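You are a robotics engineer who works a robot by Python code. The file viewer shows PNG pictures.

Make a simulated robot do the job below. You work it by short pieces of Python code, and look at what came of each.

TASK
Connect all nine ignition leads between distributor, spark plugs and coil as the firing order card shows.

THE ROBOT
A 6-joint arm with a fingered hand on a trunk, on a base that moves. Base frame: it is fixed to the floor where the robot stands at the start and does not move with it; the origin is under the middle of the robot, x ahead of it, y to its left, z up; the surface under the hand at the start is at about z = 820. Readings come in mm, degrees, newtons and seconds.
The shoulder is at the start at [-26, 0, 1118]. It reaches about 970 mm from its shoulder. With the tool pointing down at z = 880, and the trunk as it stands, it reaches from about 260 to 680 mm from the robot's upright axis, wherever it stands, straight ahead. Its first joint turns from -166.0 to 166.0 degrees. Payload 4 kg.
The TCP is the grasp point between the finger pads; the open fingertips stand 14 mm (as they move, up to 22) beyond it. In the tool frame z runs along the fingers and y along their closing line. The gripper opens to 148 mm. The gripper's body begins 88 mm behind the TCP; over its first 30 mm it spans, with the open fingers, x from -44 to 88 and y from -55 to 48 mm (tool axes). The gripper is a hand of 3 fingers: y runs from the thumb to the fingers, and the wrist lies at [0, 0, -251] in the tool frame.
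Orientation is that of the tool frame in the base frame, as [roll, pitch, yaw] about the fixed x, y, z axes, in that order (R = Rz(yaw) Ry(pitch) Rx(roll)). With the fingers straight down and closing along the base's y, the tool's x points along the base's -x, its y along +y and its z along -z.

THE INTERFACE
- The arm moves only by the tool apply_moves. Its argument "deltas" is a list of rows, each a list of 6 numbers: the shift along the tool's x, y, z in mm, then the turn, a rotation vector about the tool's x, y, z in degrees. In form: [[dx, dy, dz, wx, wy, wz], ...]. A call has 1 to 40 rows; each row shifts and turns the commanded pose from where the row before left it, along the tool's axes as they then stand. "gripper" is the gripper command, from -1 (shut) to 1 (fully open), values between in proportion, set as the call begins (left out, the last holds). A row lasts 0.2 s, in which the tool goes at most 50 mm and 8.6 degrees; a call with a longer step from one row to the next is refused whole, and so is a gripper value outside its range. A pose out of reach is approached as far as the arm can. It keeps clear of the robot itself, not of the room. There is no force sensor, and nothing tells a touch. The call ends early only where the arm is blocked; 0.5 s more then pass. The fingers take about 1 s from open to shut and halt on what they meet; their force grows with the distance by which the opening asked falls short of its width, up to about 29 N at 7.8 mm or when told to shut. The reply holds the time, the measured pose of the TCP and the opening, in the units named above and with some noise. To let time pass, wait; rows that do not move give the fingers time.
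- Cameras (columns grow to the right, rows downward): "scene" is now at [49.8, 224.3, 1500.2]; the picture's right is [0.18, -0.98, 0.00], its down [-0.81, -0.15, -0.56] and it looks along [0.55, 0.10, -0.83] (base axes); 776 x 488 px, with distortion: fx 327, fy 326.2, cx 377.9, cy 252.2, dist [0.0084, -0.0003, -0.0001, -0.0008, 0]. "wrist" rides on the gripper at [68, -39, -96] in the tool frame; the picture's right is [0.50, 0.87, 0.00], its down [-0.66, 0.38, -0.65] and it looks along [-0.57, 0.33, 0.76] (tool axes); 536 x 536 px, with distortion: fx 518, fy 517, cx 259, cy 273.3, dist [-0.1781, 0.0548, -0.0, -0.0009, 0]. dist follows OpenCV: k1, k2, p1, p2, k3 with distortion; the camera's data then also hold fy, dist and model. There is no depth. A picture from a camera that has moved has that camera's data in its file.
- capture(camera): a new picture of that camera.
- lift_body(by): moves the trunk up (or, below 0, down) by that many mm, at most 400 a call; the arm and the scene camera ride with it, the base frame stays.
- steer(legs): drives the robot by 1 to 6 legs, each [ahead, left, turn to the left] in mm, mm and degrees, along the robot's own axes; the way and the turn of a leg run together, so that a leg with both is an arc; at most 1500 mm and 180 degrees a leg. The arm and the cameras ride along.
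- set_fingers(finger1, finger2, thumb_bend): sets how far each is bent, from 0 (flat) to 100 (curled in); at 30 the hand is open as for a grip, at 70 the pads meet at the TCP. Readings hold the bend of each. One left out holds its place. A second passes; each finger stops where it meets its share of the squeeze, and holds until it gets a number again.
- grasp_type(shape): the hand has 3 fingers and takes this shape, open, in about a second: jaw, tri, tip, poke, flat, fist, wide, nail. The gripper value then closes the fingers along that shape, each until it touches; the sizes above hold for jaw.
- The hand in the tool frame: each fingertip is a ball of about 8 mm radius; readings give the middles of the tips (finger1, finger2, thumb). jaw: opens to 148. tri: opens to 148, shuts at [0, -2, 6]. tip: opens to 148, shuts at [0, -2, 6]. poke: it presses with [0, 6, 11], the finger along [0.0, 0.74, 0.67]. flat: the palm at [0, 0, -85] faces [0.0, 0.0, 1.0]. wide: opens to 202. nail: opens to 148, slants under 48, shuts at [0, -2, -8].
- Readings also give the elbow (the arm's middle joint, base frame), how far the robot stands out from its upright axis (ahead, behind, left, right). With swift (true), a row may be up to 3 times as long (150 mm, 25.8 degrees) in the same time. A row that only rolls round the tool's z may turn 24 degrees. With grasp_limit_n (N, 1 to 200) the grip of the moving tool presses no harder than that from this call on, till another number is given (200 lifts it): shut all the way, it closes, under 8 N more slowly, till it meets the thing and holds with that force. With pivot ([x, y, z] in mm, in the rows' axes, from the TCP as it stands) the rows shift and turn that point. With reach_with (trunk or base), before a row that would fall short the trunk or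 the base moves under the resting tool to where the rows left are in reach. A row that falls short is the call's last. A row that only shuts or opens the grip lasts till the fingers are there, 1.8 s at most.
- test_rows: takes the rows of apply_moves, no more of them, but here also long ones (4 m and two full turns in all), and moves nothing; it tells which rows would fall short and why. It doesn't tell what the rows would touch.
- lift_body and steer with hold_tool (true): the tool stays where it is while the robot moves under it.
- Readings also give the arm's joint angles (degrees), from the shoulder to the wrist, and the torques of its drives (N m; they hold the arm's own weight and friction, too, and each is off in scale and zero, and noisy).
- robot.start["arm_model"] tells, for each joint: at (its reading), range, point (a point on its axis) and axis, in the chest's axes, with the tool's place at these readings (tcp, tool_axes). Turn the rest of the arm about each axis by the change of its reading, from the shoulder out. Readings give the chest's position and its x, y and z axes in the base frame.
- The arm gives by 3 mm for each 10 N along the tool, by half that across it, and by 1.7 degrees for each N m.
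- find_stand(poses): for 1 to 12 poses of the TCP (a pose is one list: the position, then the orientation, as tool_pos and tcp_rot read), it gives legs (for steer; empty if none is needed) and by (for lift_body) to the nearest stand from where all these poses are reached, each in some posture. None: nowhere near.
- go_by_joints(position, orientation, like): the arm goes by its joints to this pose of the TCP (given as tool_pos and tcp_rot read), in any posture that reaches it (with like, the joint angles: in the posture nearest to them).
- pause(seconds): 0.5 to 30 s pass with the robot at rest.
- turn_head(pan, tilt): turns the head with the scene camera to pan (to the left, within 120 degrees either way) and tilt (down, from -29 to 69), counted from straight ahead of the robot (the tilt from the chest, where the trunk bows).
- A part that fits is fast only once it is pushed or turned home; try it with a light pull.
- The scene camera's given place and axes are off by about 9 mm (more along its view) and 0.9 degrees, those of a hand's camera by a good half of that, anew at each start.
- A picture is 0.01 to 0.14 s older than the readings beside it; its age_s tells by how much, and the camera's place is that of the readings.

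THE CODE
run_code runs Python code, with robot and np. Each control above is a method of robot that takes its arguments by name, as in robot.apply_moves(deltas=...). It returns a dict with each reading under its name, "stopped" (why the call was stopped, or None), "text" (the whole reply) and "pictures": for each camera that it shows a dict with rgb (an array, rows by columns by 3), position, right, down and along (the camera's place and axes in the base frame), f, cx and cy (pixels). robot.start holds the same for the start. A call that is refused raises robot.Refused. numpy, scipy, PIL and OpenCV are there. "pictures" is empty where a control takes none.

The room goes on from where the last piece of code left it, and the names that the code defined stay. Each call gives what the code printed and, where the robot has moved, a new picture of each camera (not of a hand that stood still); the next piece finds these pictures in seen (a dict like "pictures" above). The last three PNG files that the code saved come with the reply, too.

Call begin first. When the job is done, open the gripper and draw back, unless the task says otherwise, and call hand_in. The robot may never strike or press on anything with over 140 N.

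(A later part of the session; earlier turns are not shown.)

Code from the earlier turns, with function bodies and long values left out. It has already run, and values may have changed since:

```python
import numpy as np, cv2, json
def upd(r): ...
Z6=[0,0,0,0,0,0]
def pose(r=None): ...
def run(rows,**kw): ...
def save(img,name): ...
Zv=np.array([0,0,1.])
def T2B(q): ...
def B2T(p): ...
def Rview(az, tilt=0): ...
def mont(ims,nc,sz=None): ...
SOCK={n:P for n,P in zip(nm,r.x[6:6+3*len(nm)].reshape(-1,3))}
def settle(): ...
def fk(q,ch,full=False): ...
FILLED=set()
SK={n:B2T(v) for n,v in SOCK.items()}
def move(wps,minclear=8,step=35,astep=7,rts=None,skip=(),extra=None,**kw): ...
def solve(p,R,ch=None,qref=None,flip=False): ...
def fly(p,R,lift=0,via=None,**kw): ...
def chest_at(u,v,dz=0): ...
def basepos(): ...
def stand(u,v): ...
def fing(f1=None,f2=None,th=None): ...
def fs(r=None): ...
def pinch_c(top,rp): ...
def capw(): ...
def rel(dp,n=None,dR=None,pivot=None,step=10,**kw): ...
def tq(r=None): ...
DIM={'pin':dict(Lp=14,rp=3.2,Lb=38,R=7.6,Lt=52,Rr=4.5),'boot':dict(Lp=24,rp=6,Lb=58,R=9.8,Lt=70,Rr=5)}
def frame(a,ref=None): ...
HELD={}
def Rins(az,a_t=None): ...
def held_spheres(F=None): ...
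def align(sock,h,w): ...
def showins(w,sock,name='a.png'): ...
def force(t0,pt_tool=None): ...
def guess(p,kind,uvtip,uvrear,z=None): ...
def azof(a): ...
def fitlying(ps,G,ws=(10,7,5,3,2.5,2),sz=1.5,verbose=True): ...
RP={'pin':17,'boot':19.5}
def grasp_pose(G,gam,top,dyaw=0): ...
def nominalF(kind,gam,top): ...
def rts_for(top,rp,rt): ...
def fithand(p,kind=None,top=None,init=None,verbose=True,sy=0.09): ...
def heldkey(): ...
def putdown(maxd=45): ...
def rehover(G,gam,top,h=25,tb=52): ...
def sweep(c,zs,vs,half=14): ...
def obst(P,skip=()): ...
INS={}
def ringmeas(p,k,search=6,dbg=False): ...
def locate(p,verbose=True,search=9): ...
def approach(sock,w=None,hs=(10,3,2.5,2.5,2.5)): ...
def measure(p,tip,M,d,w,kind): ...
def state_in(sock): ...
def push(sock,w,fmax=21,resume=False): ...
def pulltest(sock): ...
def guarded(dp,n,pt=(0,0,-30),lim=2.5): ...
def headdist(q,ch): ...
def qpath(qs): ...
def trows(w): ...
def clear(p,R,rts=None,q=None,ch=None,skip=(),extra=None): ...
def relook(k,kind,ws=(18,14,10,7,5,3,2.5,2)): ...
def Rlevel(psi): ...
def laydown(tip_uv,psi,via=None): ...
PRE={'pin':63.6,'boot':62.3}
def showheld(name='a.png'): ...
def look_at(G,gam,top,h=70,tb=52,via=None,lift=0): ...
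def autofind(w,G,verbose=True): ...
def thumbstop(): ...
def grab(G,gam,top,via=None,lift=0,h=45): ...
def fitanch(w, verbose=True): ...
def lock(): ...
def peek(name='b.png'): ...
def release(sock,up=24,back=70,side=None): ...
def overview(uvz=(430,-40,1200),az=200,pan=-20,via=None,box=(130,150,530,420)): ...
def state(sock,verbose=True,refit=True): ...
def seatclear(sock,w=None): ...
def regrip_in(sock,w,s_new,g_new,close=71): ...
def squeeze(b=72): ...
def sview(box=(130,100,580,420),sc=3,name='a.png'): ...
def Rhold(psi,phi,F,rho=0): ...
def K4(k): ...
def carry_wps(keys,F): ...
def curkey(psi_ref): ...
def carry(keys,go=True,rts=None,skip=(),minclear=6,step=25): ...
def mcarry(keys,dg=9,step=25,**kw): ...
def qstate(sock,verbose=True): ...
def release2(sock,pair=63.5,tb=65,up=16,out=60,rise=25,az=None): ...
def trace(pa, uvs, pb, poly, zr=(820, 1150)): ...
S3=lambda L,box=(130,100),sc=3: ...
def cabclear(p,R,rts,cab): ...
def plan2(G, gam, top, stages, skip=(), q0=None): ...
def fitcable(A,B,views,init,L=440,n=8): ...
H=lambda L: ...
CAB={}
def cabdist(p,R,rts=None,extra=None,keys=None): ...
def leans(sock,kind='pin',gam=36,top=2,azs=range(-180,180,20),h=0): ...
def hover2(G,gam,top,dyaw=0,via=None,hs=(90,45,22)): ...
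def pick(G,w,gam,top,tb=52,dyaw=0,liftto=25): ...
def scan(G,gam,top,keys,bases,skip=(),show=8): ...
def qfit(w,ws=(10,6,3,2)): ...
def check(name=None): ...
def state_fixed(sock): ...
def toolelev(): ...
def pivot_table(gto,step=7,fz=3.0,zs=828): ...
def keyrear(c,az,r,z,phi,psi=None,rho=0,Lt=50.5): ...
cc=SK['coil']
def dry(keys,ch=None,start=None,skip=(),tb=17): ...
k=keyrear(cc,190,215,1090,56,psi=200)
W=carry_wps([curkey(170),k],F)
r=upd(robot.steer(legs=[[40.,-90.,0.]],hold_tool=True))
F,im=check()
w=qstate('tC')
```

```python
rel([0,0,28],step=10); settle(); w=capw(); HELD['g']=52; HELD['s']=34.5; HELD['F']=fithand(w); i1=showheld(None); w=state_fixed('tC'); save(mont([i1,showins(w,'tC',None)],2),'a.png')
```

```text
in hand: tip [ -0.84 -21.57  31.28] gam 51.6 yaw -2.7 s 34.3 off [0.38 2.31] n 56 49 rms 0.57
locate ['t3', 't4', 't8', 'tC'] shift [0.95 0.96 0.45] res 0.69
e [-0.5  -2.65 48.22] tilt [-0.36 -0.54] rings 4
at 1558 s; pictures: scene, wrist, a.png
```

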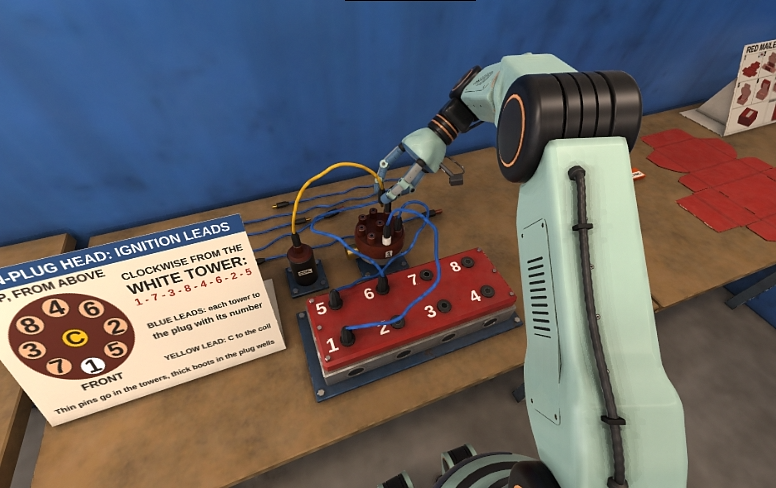

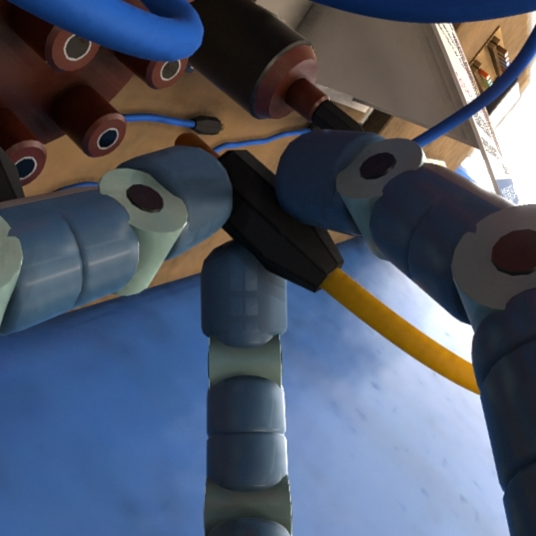

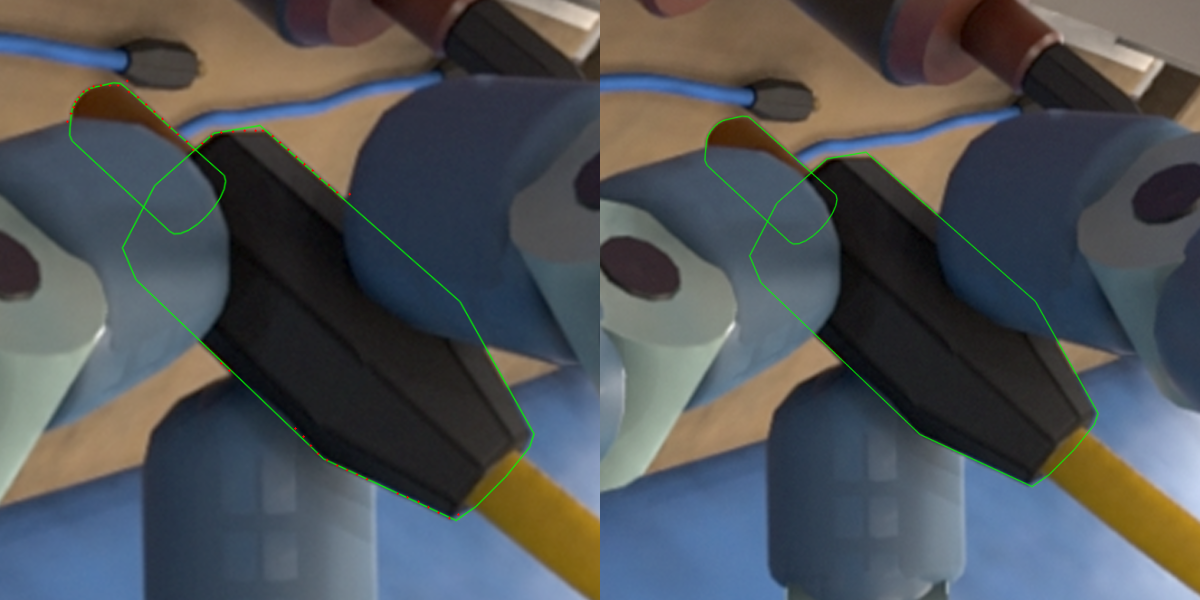

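```python
Fgood=HELD['F']; HELD['A']=Fgood; align('tC',48,w); w=state_fixed('tC'); t0=tq(); rel(-w['e']+Zv*3,step=8); settle(); print(force(t0)); w2=state_fixed('tC'); showins(w2,'tC'); sview((330,150,470,280),8,'b.png')
```

```text
locate ['t3', 't4', 't8'] shift [-1.15 -0.04 -0.16] res 0.25
e [ 0.67  0.68 48.09] tilt [-0.18 -0.24] rings 3
[ 0.23 -0.07  0.05]
locate: no rings
e [ 1.36 -1.22  3.43] tilt [-0.21 -0.23] rings 0
at 1561 s; pictures: scene, wrist, a.png, b.png
```

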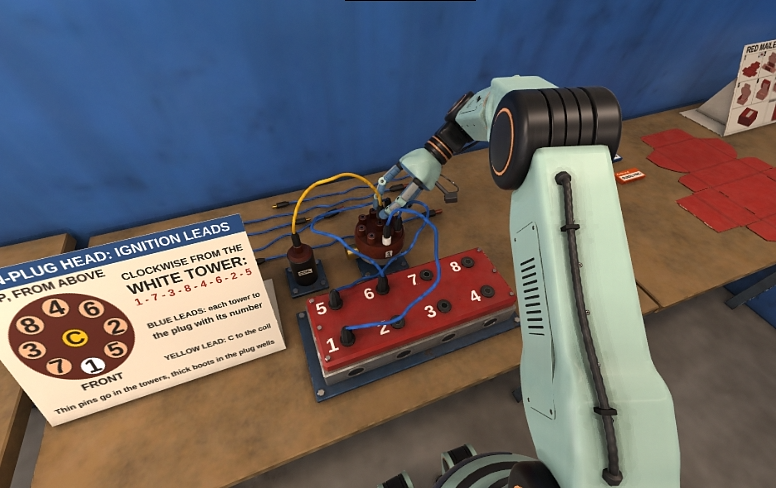

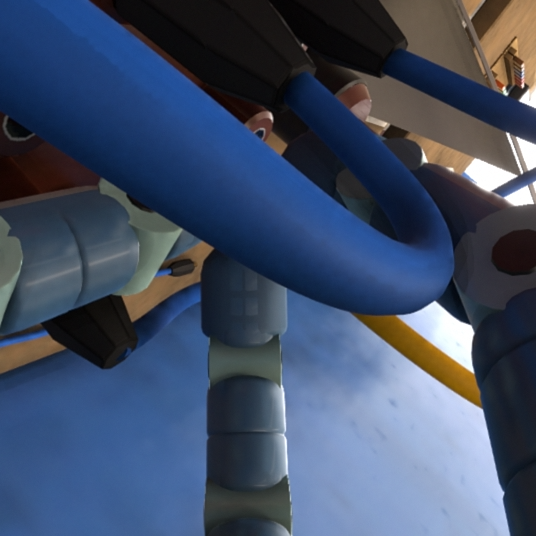

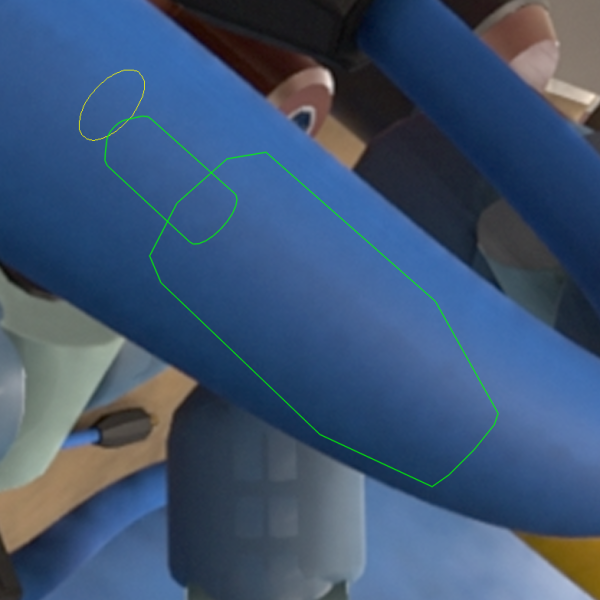

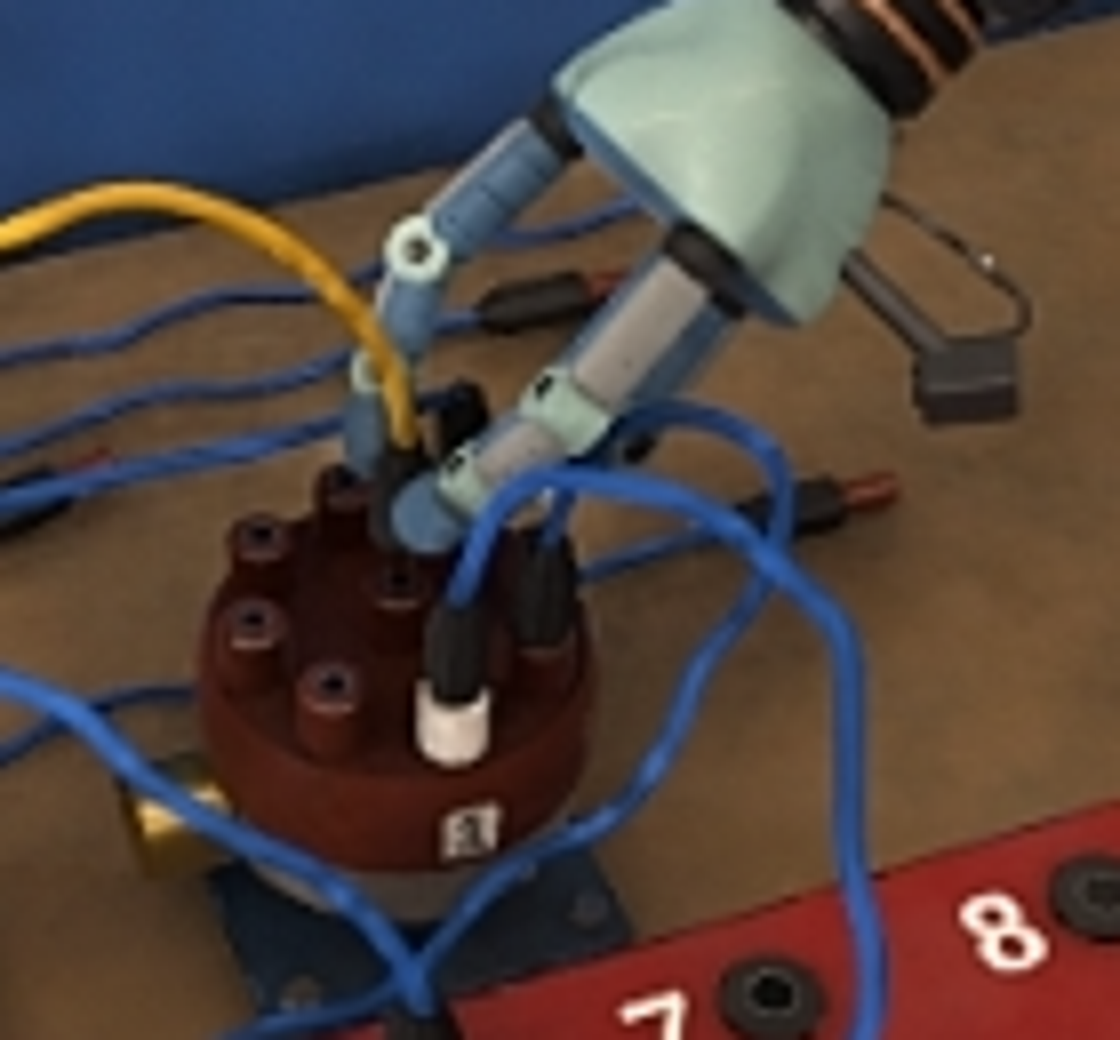

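```python
def blind(h0,dmax,fstop,t0,step=1.5,d0=0):
    d=d0; log=[]
    while True:
        rel([0,0,-step]); settle(); d+=step; Fo=force(t0); dep=d-h0-max(Fo[2],0)/2.2; log.append('%.1f/%.1f:%.1fN(%.1f,%.1f)'%(d,dep,Fo[2],Fo[0],Fo[1]))
        if dep<2.5 and Fo[2]>3: log.append('RIM'); break
        if dep>dmax or Fo[2]>fstop: break
    print(' '.join(log)); return d,dep,Fo
t0=tq(); d,dep,Fo=blind(3,9,7,t0); w=capw(); save(w['rgb'],'a.png'); fs()
```

```text
1.5/-1.5:-0.1N(0.0,0.2) 3.0/0.0:-0.0N(0.1,0.1) 4.5/1.5:0.0N(0.1,-0.0) 6.0/3.0:0.1N(0.1,-0.1) 7.5/4.0:1.0N(0.3,0.1) 9.0/5.1:1.9N(0.4,-0.0) 10.5/6.1:3.2N(0.5,0.0) 12.0/7.2:4.0N(0.6,-0.1) 13.5/7.9:5.7N(0.5,-0.4) 15.0/9.8:4.7N(0.3,-0.6)
bend [64.0, 67.0, 66.0] r [15.7  12.89 14.9 ] z [9.7 7.3 5.5] side [-2.6   2.48  0.  ] gap 11.6
at 1571 s; pictures: scene, wrist, a.png
```

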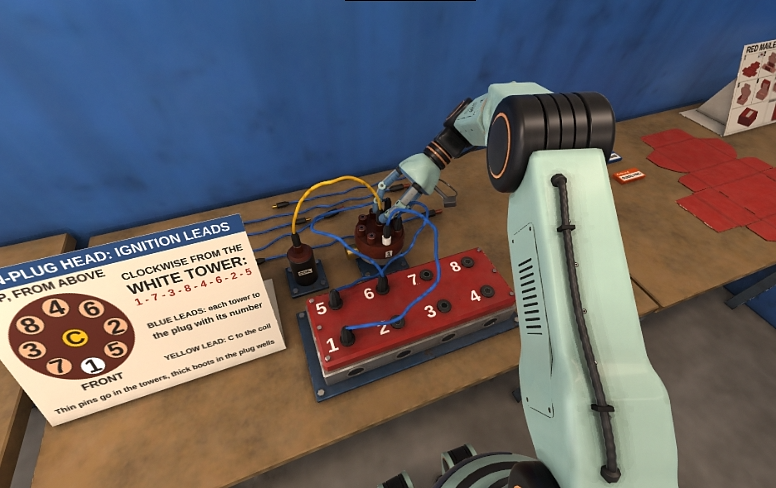

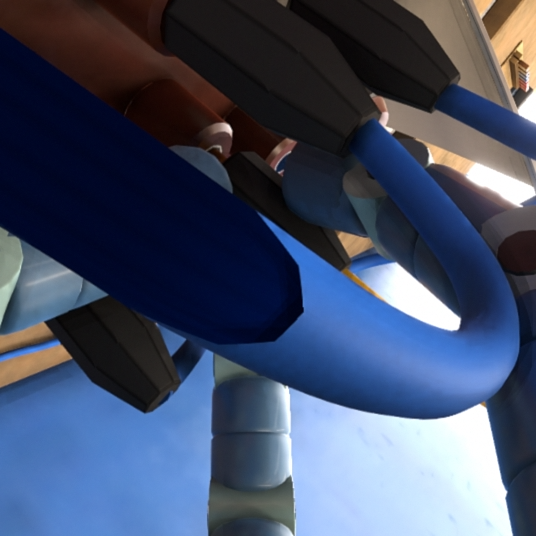

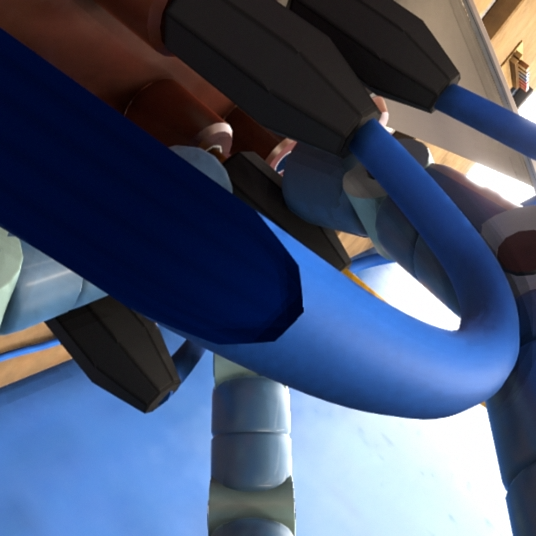

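```python
def regrip_blind(s_new,g_new,lean=None,close=72):
    top=HELD['top']; kind=HELD['kind']; F=HELD['F']; p,R=pose(); tipw=p+R@F['tip']
    v=[PRE[kind]-0.3]*3; v[top]=64; fing(*v); settle()
    lean=azof(-R[:,2]) if lean is None else lean; Fn=nominalF(kind,g_new,top); Rn=Rins(lean,Fn['a']); pc=pinch_c(top,RP[kind]-4)+[0,0,1.5]
    tgt=tipw+Zv*s_new-Rn@pc; piv=p+R@pc; print('shift',B2T(tgt+Rn@pc-piv),clear(tgt-Zv*6,Rn,rts_for(top,15,19)))
    rel(tgt+Rn@pc-piv,dR=Rn@R.T,pivot=piv,n=4); settle(); INS['t0']=tq(); v=[close]*3; v[top]=None; fing(*v); settle(); fs()
    a=Rn.T@(-Zv); HELD['F']=dict(F,tip=Rn.T@(tipw-tgt),a=a,M=frame(a,Rn.T@R@F['M'][:,0]),g=g_new,s=s_new); INS['F0']=HELD['F']; print('F',force(INS['t0']))
rel([0,0,2.2]); settle(); print(force(t0)); regrip_blind(38,36,lean=-80); w=locate(capw()); w['tipw']=w['cp']+w['cR']@HELD['F']['tip']; print(B2T(w['tipw']-SOCK['tC'])); showins(w,'tC')
```

```text
[0.07 0.02 1.15]
shift [-1.15  0.93  1.23] (5.6, 't2', 17)
bend [66.0, 65.0, 64.0] r [14.4  15.78 19.  ] z [7.8 7.5 6.3] side [-1.85  2.07 -0.7 ] gap 12.6
F [0.19 0.66 5.26]
locate: no rings
[-0.55 -0.   -5.81]
at 1577 s; pictures: scene, wrist, a.png
```

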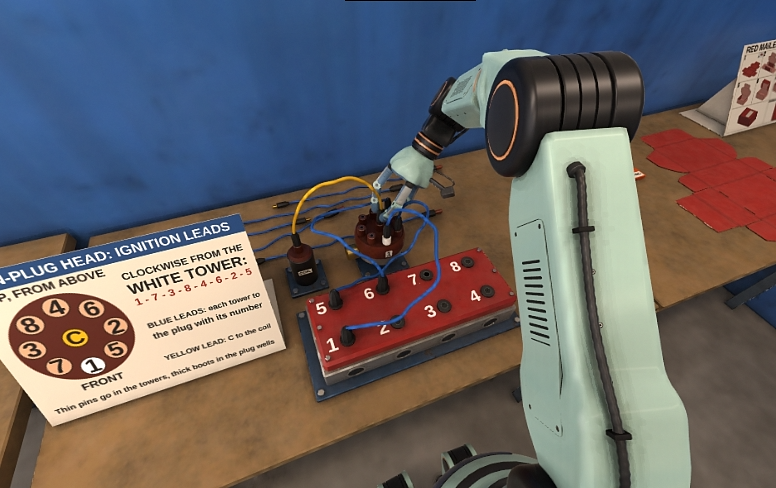

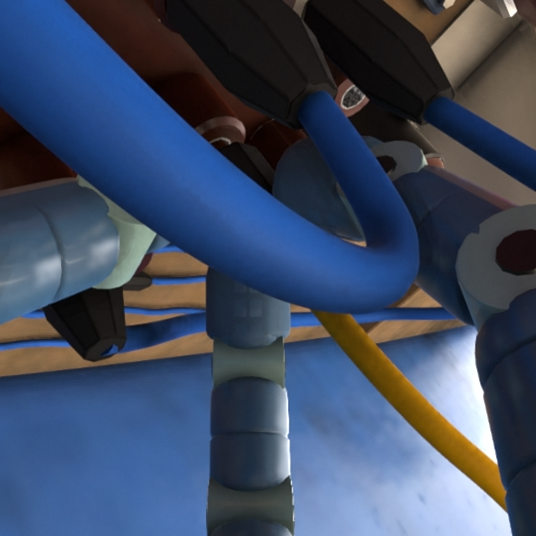

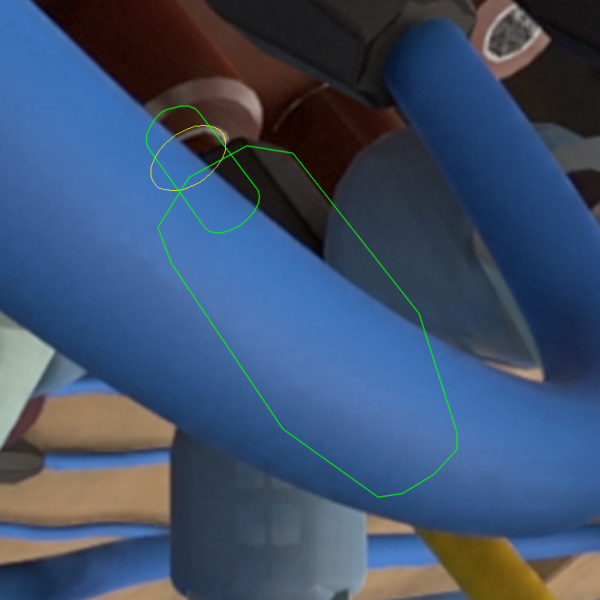

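```python
def pushblind(t0,nmax=12,fend=13.0,box=(170,90,310,230)):
    log=[]; ims=[]; Fs=[force(t0)[2]]; click=False
    for k in range(nmax):
        rel([0,0,-1.5]); settle(); Fo=force(t0); Fs.append(Fo[2]); log.append('%.1f'%Fo[2]); im=capw()['rgb'][box[1]:box[3],box[0]:box[2]]; ims.append(cv2.resize(im,(300,300)))
        if Fs[-2]>8.5 and Fs[-1]<Fs[-2]-0.5: click=True; log.append('CLICK')
        if (click and Fo[2]>fend) or np.linalg.norm(Fo)>17: break
    print(' '.join(log),Fo); fs(); save(mont(ims,6,(300,300)),'b.png'); return click
pushblind(INS['t0'])
```

```text
7.7 9.2 11.4 12.6 13.7 10.8 CLICK 12.3 14.4 [ 0.31  1.12 14.38]
bend [66.0, 64.0, 64.0] r [15.05 15.96 19.  ] z [8.5 8.3 6.3] side [-1.53  0.55 -0.7 ] gap 13.7
at 1585 s; pictures: scene, wrist, b.png
```

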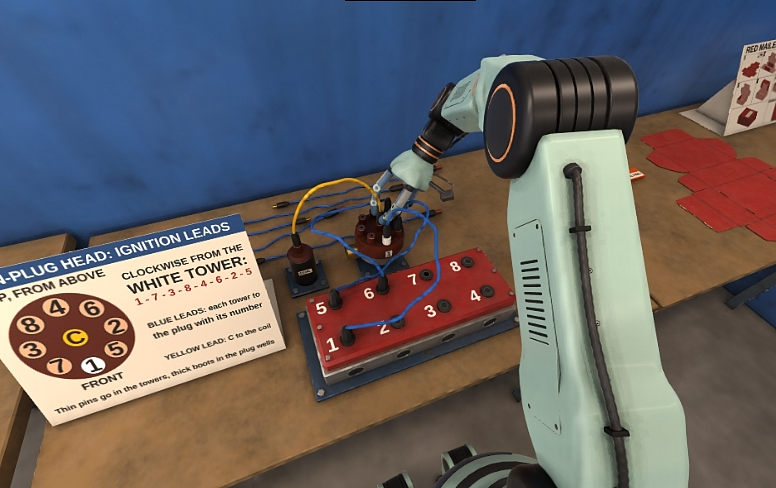

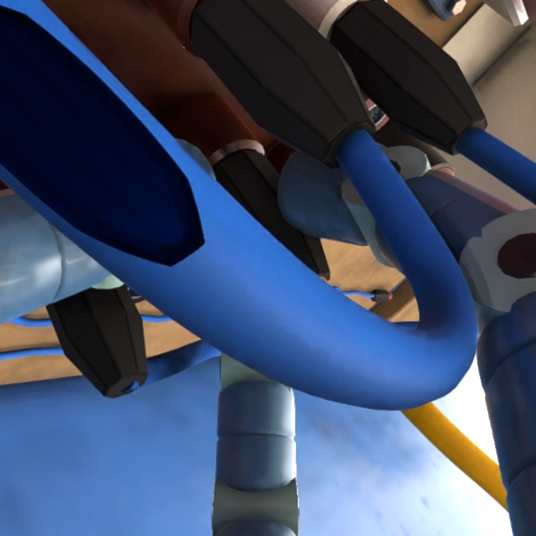

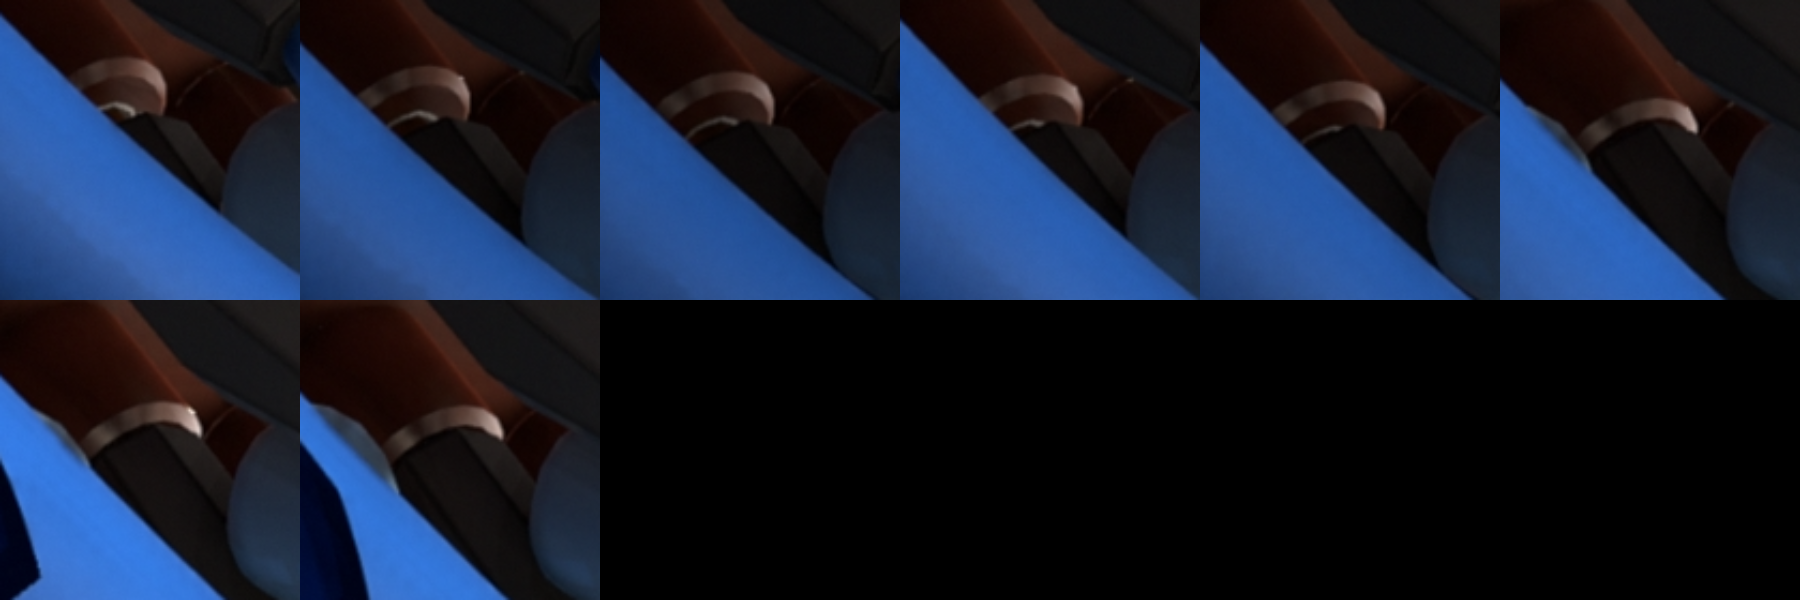

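```python
def pullblind(t0,box=(170,90,310,230)):
    log=[]; ims=[]; Fo=force(t0)
    for k in range(10):
        rel([0,0,float(np.clip((Fo[2]+4.5)/2.6,1,3.5))]); settle(); Fo=force(t0); log.append('%.1f'%Fo[2]); ims.append(cv2.resize(capw()['rgb'][box[1]:box[3],box[0]:box[2]],(300,300)))
        if Fo[2]<-3.6: break
    ok=Fo[2]<-3.6
    for k in range(6):
        rel([0,0,-float(np.clip((5-Fo[2])/2.6,1,3))]); settle(); Fo=force(t0)
        if Fo[2]>3: break
    print('pull',' '.join(log),ok); save(mont(ims,6,(300,300)),'b.png'); return ok
if pullblind(INS['t0']):
    rel([0,0,1.2]); fing(63,63,64); settle(); FILLED.add('tC'); HELD.pop('F'); p,R=pose()
    print(guarded(Zv*18,3), guarded(-R[:,2]*70,5,lim=3.5)); w=capw(); sview((250,100,520,340),4)
```

```text
pull 8.2 3.1 -1.9 -3.7 True
True True
at 1603 s; pictures: scene, wrist, b.png, a.png
```

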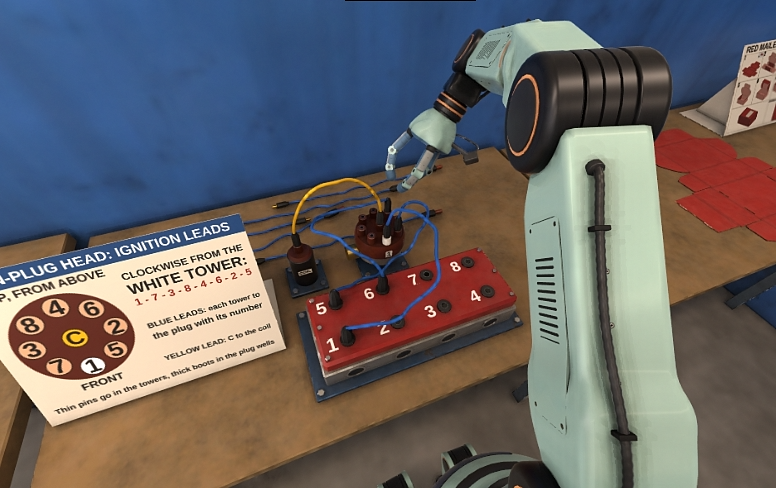

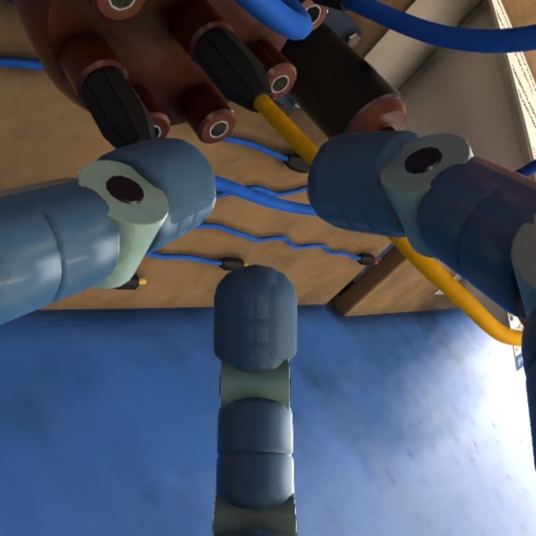

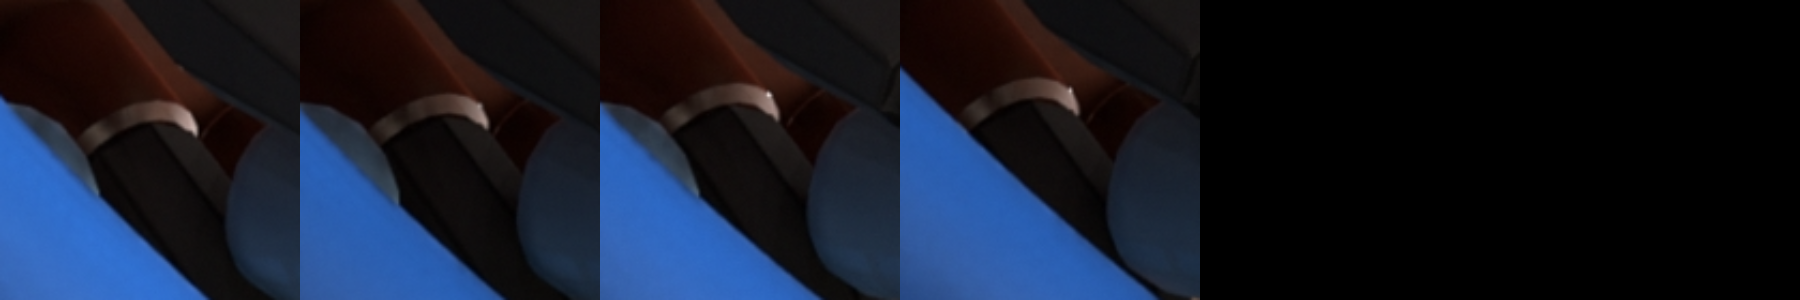

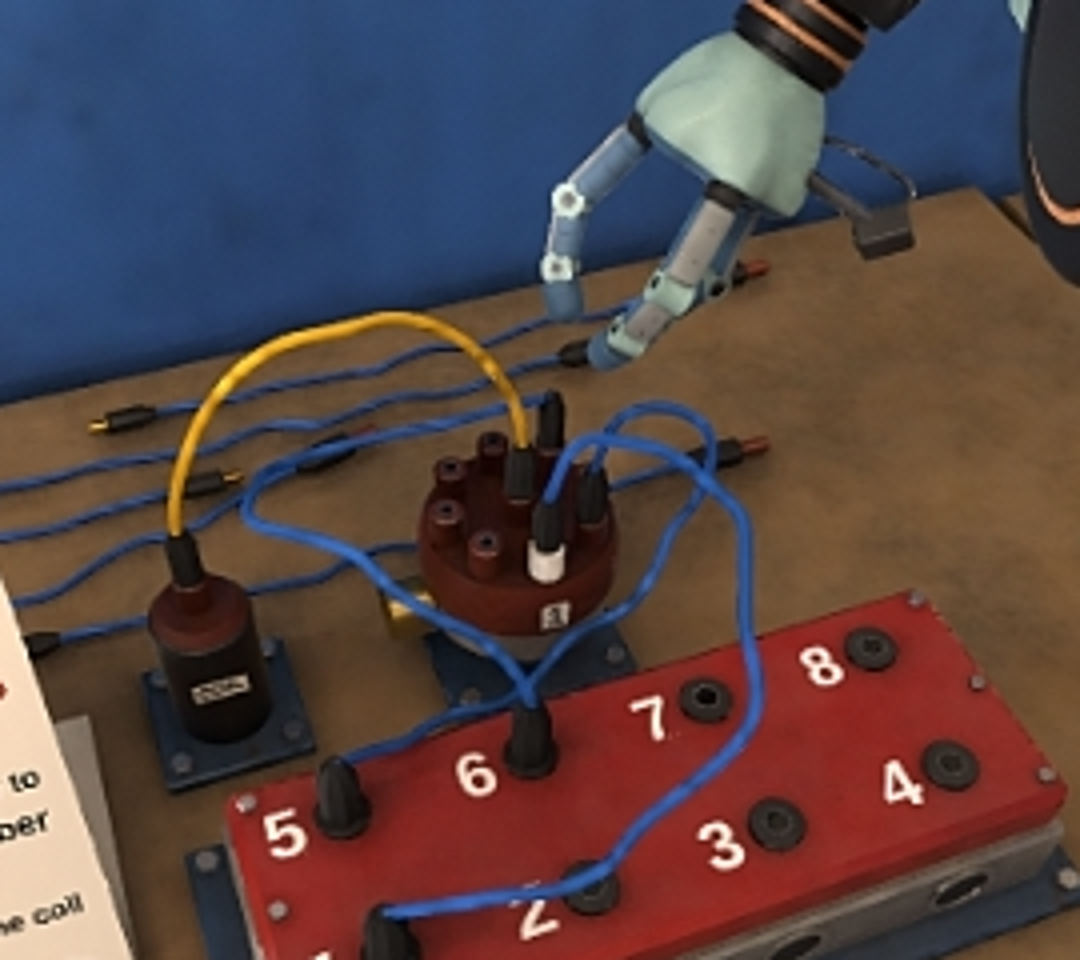

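```python
rel(Zv*60,step=20); fly(T2B([500,40,1210]),Rview(-140,0)); upd(robot.grasp_type(shape='jaw')); run([Z6]*2,gripper=1); settle(); wC=capw()
fly(T2B([480,370,1240]),Rview(140,3),via=[T2B([460,200,1250])]); settle(); wB=capw()
fly(T2B([440,170,1240]),Rview(180,0)); settle(); wA=capw()
save(cv2.resize(wB['rgb'],None,fx=2,fy=2),'a.png'); save(cv2.resize(wC['rgb'],None,fx=2,fy=2),'b.png'); save(cv2.resize(wA['rgb'],None,fx=2,fy=2),'c.png')
```

```text
at 1615 s; pictures: scene, wrist, a.png, b.png, c.png
```

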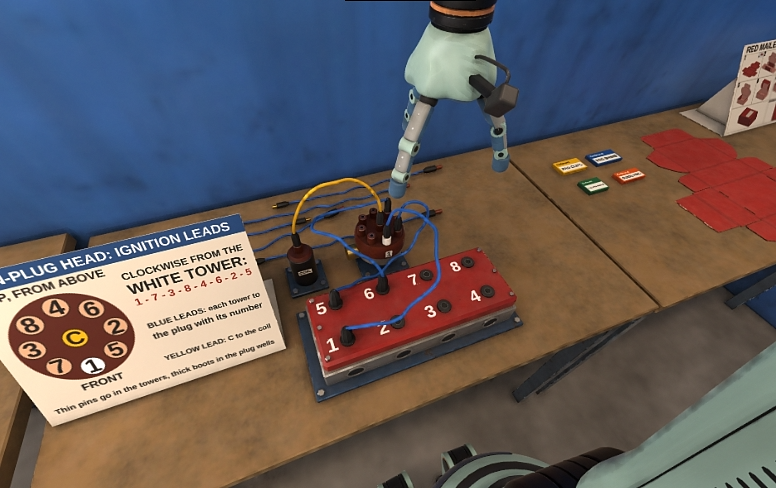

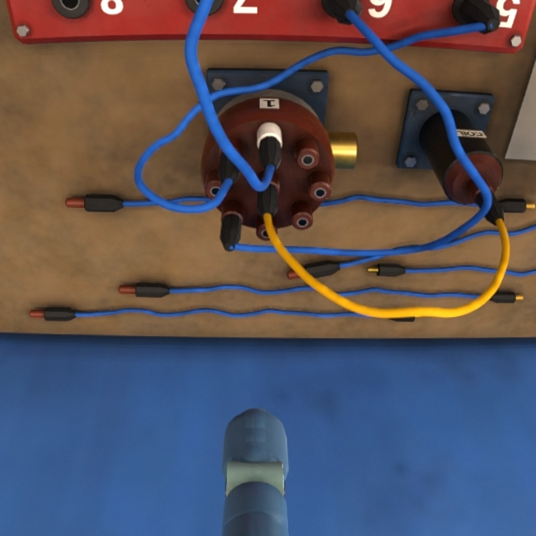

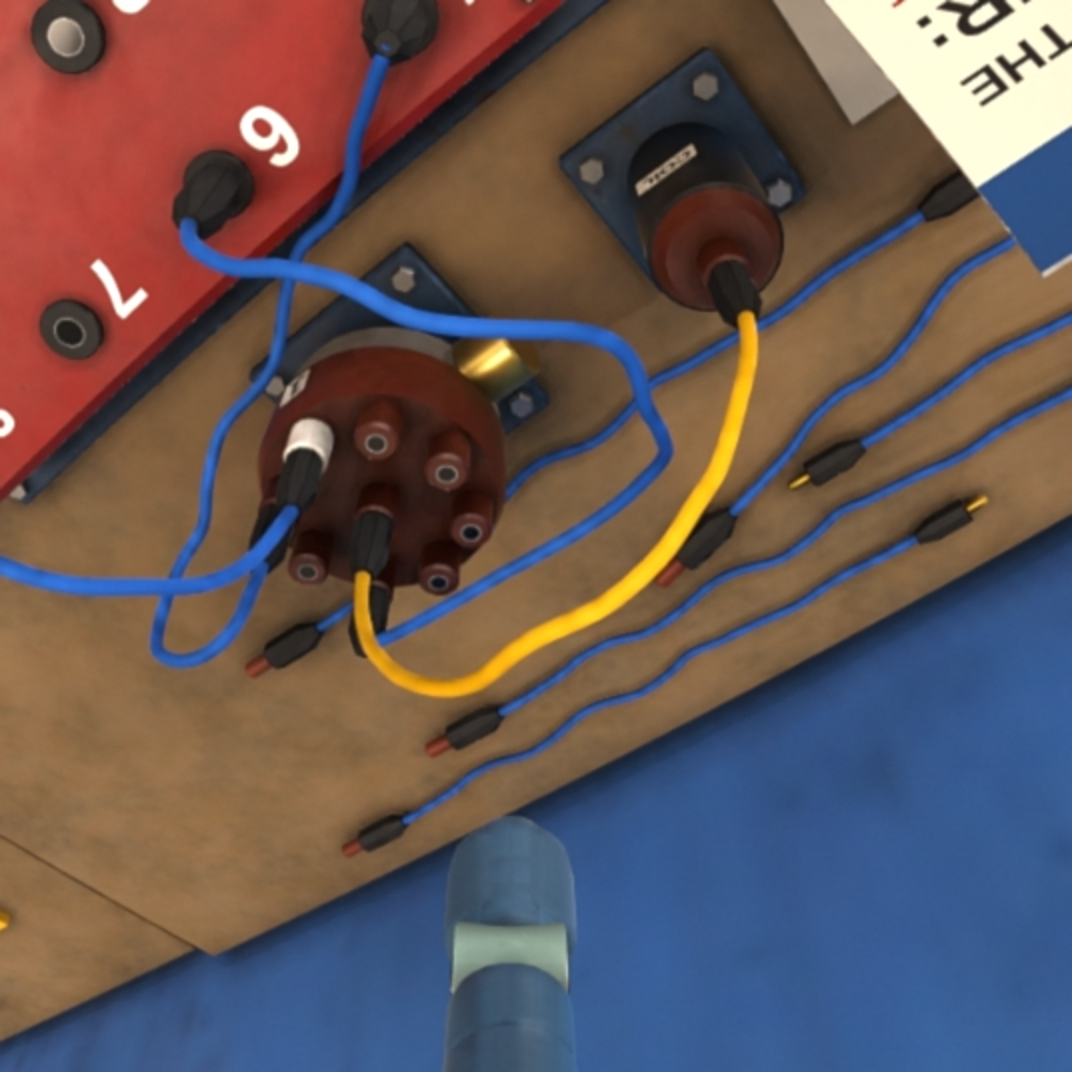

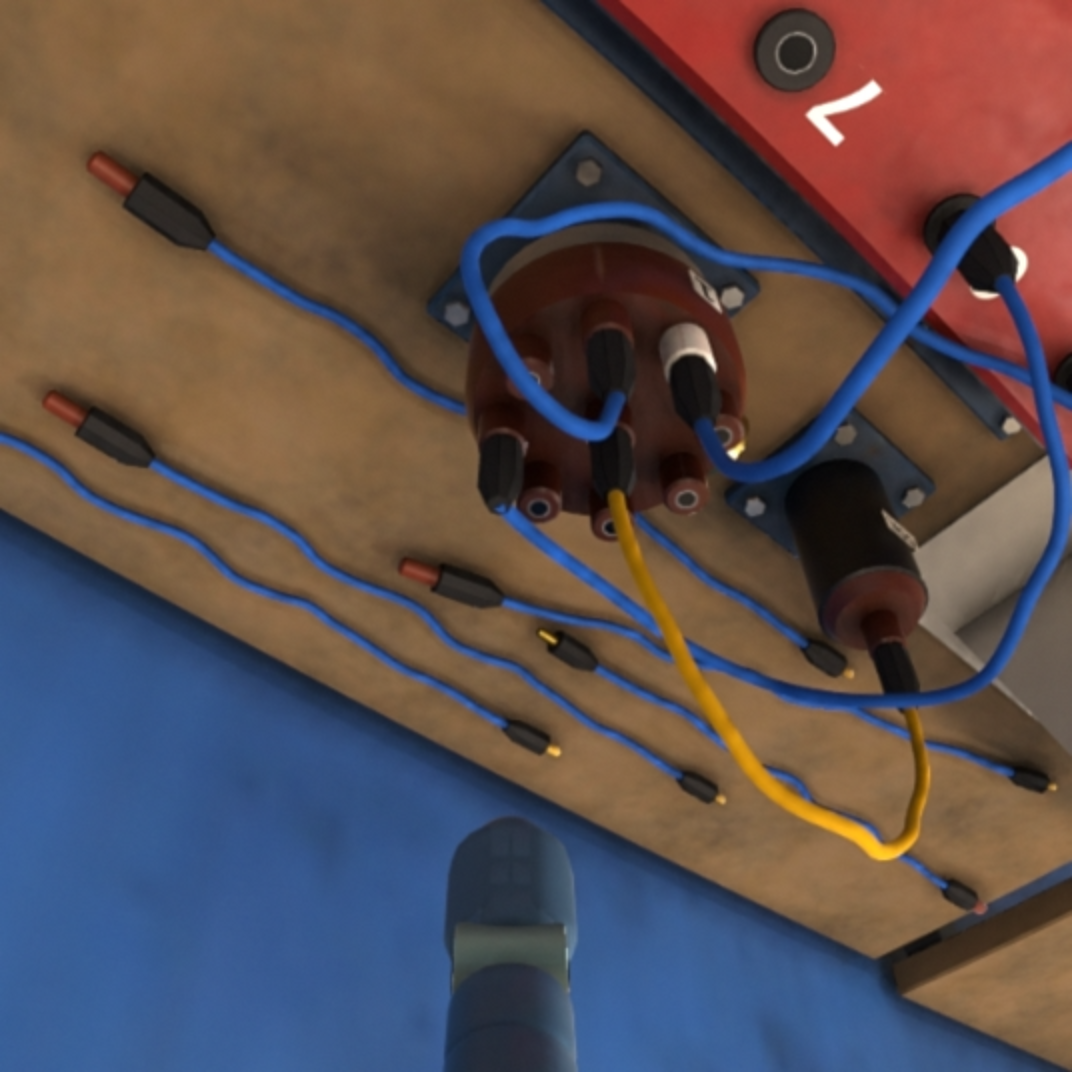

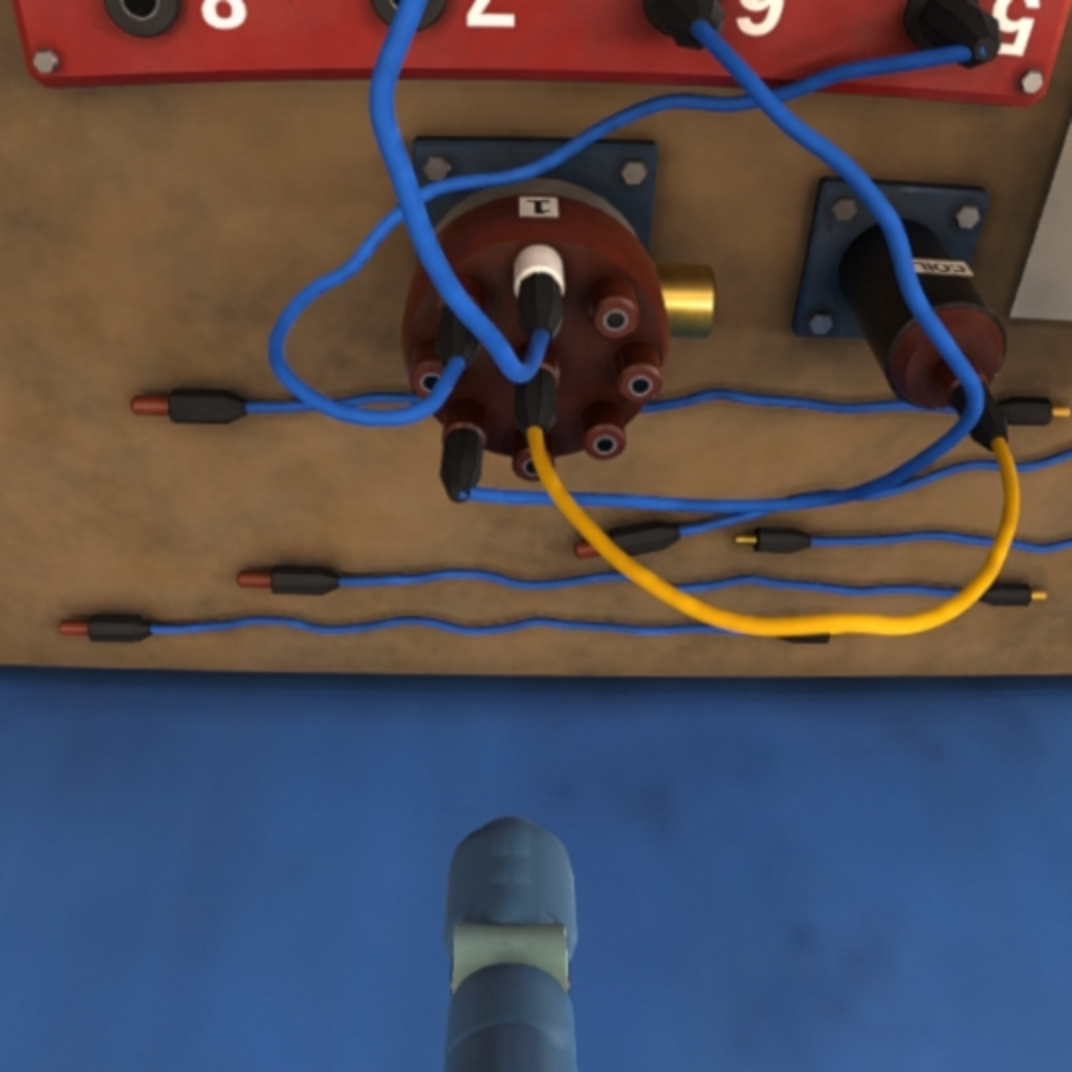

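```python
CAB['y']=fitcable((606.6,180,990),(607,370,990),[(wA,H([(548,480),(600,540),(700,610),(790,628),(890,625),(960,605),(1005,530),(1010,480)])),(wB,H([(368,640),(440,690),(490,672),(540,635),(620,595),(700,510),(740,400),(750,340)])),(wC,H([(630,550),(680,655),(740,755),(810,815),(885,852),(915,820),(922,760)]))],[(610,195,1050),(630,250,1095),(630,320,1095),(615,365,1040)],L=328)
CAB[6]=fitcable((637.6,148.5,990),(457,231,968),[(wA,H([(560,500),(700,506),(850,496),(930,455),(975,400),(920,310),(895,220),(800,130),(730,60)])),(wB,H([(450,605),(580,530),(665,455),(640,385),(600,335),(460,327),(330,280),(230,268)])),(wC,H([(550,550),(640,615),(760,680),(880,702),(970,685),(1035,590),(1060,480),(1030,340)]))],[tuple(B2T(c)) for c in CAB[6][10:-5:14]])
def leans(sock,kind='pin',gam=36,top=2,azs=range(-180,180,20),hs=(0,20,40,60,80)):
    F=nominalF(kind,gam,top); rts=rts_for(top,15 if kind=='pin' else 17,17 if kind=='pin' else 21)
    for az in azs:
        R=Rins(az,F['a']); p=SOCK[sock]-Zv*DIM[kind]['Lp']-R@F['tip']; c0=cabdist(p,R,rts); cs=[cabdist(p+Zv*h,R,rts) for h in hs]
        print(az,clear(p,R,rts,skip=(sock,)),'seat',{k:v for k,v in c0.items() if v[0]<6},'way',{k:min(c[k] for c in cs) for k in c0 if min(c[k] for c in cs)[0]<0})
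for s,az in (('t7',range(80,220,15)),('t3',range(30,180,15)),('t2',range(-150,-10,15))): print(s); leans(s,azs=az)
for s in ('w7','w3','w2'): print(s); leans(s,'boot',40,azs=range(120,290,20))
```

```text
px rms 1.3 len 325
[(606, 180, 990), (606, 181, 1018), (606, 193, 1045), (607, 210, 1069), (607, 230, 1089), (602, 256, 1101), (601, 285, 1100), (610, 311, 1090), (612, 333, 1072), (608, 351, 1048), (609, 364, 1022), (607, 369, 993)]
px rms 1.6 len 444
[(637, 148, 990), (646, 188, 983), (653, 229, 978), (654, 272, 977), (642, 307, 987), (611, 326, 1006), (575, 335, 1021), (545, 318, 1033), (515, 295, 1036), (486, 274, 1027), (468, 246, 1006), (457, 231, 973)]
t7
80 (11.7, 't3', 16) seat {'y': (-23, 36)} way {'y': (-32, 36)}
95 (14.5, 'in_t1', 8) seat {6: (-5, 32), 'y': (-5, 36)} way {6: (-5, 32), 'y': (-15, 24)}
110 (10.7, 'in_t1', 9) seat {6: (-12, 33), 'y': (-18, 41)} way {6: (-12, 33), 'y': (-21, 41)}
125 (5.6, 'in_t1', 9) seat {6: (-14, 33)} way {6: (-14, 33), 'y': (-9, 4)}
140 (0.2, 'in_t1', 10) seat {6: (-9, 34), 1: (5, 10)} way {6: (-9, 34), 'y': (-1, 4)}
155 (-4.9, 'in_t1', 10) seat {6: (-1, 34), 1: (-1, 12)} way {6: (-1, 34), 1: (-6, 12)}
170 (-5.7, 'in_t1', 10) seat {1: (-10, 12)} way {1: (-10, 12)}
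185 (-5.1, 'in_t1', 10) seat {1: (-11, 14)} way {1: (-11, 14)}
200 (-0.3, 'in_t1', 10) seat {1: (-15, 36)} way {1: (-16, 31)}
215 (0.3, 'in_t1', 17) seat {1: (-35, 36)} way {1: (-35, 36)}
t3
30 (9.9, 't8', 16) seat {6: (-8, 19)} way {6: (-8, 19), 'y': (-12, 12)}
45 (15.1, 't8', 16) seat {6: (-7, 20)} way {6: (-7, 20), 'y': (-6, 13)}
60 (15.4, 't8', 0) seat {6: (-7, 20), 'y': (-3, 36)} way {6: (-7, 20), 'y': (-11, 15)}
75 (15.7, 't8', 0) seat {6: (1, 21), 'y': (-24, 36)} way {'y': (-24, 36)}
90 (16.5, 'dist', 16) seat {6: (3, 22), 'y': (-34, 36)} way {'y': (-38, 36)}
105 (15.6, 't7', 8) seat {6: (1, 32), 'y': (-18, 36)} way {'y': (-23, 36)}
120 (15.3, 't7', 8) seat {6: (-5, 32), 'y': (-16, 41)} way {6: (-5, 32), 'y': (-16, 41)}
135 (14.8, 't7', 16) seat {6: (-8, 33), 'y': (4, 41)} way {6: (-8, 33), 'y': (-8, 7)}
150 (9.6, 't7', 16) seat {6: (-3, 34)} way {6: (-3, 34), 'y': (-7, 5)}
165 (4.7, 't7', 16) seat {6: (2, 41)} way {'y': (-12, 4)}
t2
-150 (-2.5, 'in_t5', 2) seat {5: (1, 2), 1: (-2, 42)} way {5: (-9, 17), 1: (-15, 41)}
-135 (-5.7, 'in_t5', 2) seat {5: (-5, 2)} way {5: (-5, 2)}
-120 (-5.7, 'in_t5', 2) seat {5: (-6, 19)} way {5: (-9, 2)}
-105 (-3.3, 'in_t5', 2) seat {5: (-2, 3)} way {5: (-11, 2)}
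-90 (2.3, 'in_t6', 10) seat {5: (0, 4)} way {5: (-8, 2)}
-75 (-3.6, 'in_t6', 10) seat {6: (1, 10), 5: (-6, 4)} way {5: (-6, 4)}
-60 (-5.7, 'in_t6', 10) seat {6: (-4, 10), 5: (-7, 4)} way {6: (-4, 10), 5: (-7, 4)}
-45 (-5.6, 'in_t6', 10) seat {6: (-3, 10), 5: (2, 4)} way {6: (-3, 10)}
-30 (-2.2, 'in_t6', 10) seat {6: (2, 10)} way {}
-15 (3.0, 'in_t6', 17) seat {} way {}
w7
120 (5.2, 'engine', 16) seat {6: (-5, 41), 1: (-2, 29)} way {6: (-5, 41), 1: (-6, 14)}
140 (5.2, 'engine', 16) seat {1: (-17, 28)} way {1: (-17, 28)}
160 (5.2, 'engine', 16) seat {1: (-27, 36)} way {1: (-27, 36)}
180 (5.2, 'engine', 16) seat {1: (-18, 24)} way {1: (-18, 24)}
200 (5.2, 'engine', 16) seat {1: (3, 25)} way {1: (-5, 5)}
220 (5.2, 'engine', 16) seat {} way {1: (-14, 4)}
240 (5.2, 'engine', 16) seat {} way {}
260 (5.2, 'engine', 16) seat {} way {}
280 (5.2, 'engine', 16) seat {} way {}
w3
120 (5.0, 'engine', 16) seat {1: (4, 6)} way {1: (-9, 2)}
140 (5.0, 'engine', 16) seat {1: (-10, 6)} way {1: (-10, 6)}
160 (5.0, 'engine', 16) seat {1: (0, 5)} way {1: (-10, 4)}
180 (5.0, 'engine', 16) seat {} way {1: (-1, 2)}
200 (5.0, 'engine', 16) seat {} way {}
220 (5.0, 'engine', 16) seat {} way {}
240 (5.0, 'engine', 16) seat {} way {}
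260 (5.0, 'engine', 16) seat {} way {}
280 (5.0, 'engine', 16) seat {} way {}
w2
120 (4.9, 'engine', 16) seat {1: (3, 11)} way {1: (-9, 18)}
140 (4.9, 'engine', 16) seat {1: (5, 11)} way {1: (-8, 9)}
160 (4.9, 'engine', 16) seat {1: (5, 12)} way {1: (-8, 10)}
180 (4.9, 'engine', 16) seat {1: (-4, 3)} way {1: (-11, 16)}
200 (4.9, 'engine', 16) seat {1: (-9, 3)} way {1: (-9, 3)}
220 (4.9, 'engine', 16) seat {1: (-8, 14)} way {1: (-8, 2)}
240 (4.9, 'engine', 16) seat {1: (-14, 15)} way {1: (-14, 15)}
260 (4.9, 'engine', 16) seat {1: (-13, 29)} way {1: (-13, 29)}
280 (4.9, 'engine', 16) seat {1: (-28, 36)} way {1: (-28, 36)}
at 1615 s; pictures: none, as the robot has not moved
```

```python
G=guess(wC,'boot',(45,80),(105,121)); G=fitlying([wC],G,ws=(5,3,2,2)); ch=chest_at(110,-40)
def grips(G,gams,dys,ch,top=2,flip=False):
    for dy in dys:
        for gam in gams:
            p,R=grasp_pose(G,gam,top,dy); so=solve(p,R,ch,flip=flip); so=[q for q in so if (q[4]<0)==flip]
            if not so: print(dy,gam,'no ik'); continue
            rts=rts_for(top,27,41); cd=cabdist(p,R,rts); print(dy,gam,so[0].round(0),clear(p,R,rts,so[0],ch,skip=('table',)),{k:v for k,v in cd.items() if v[0]<20},'arm',armcab(so[0],ch))
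def armcab(q,ch):
    _,_,pts,_=fk(q,ch,True); P=np.array([pts[4]+(pts[2]-pts[4])*k for k in np.linspace(0,1,12)]); rad=np.linspace(58,72,12)
    return min((round(float((np.linalg.norm(P[:,None]-C[None],axis=2)-rad[:,None]).min()-3.4)),str(k)) for k,C in CAB.items())
grips(G,(40,45,50),(0,-8,-14),ch)
```

```text
boot tip [702.62 -51.39 826.61] az -90.5 pitch -2.4 roll -7 n 50 48 rms 0.39
0 40 [-20.  66.  56. -49.  80. -47.] (-10.0, 'in_t6', 43) {6: (-2, 40)} arm (-24, 'y')
0 45 [-19.  63.  59. -46.  75. -48.] (-3.7, 'in_t6', 43) {6: (6, 40)} arm (-6, 'y')
0 50 [-17.  60.  62. -43.  71. -50.] (7.6, 'in_t6', 43) {6: (16, 40)} arm (9, '6')
-8 40 [-19.  71.  44. -45.  88. -48.] (-9.0, 'in_t6', 44) {} arm (-16, 'y')
-8 45 [-18.  67.  49. -42.  83. -48.] (7.7, 'in_t6', 44) {} arm (2, 'y')
-8 50 [-17.  64.  54. -39.  78. -48.] (17.2, 'in_t6', 43) {} arm (17, '5')
-14 40 [-18.  76.  32. -43.  96. -49.] (-11.4, 'in_t6', 44) {} arm (-24, '5')
-14 45 [-17.  71.  40. -39.  89. -47.] (5.2, 'in_t6', 44) {} arm (-3, '5')
-14 50 [-16.  67.  47. -36.  84. -47.] (22.6, 'in_t6', 44) {} arm (15, '5')
at 1615 s; pictures: none, as the robot has not moved
```

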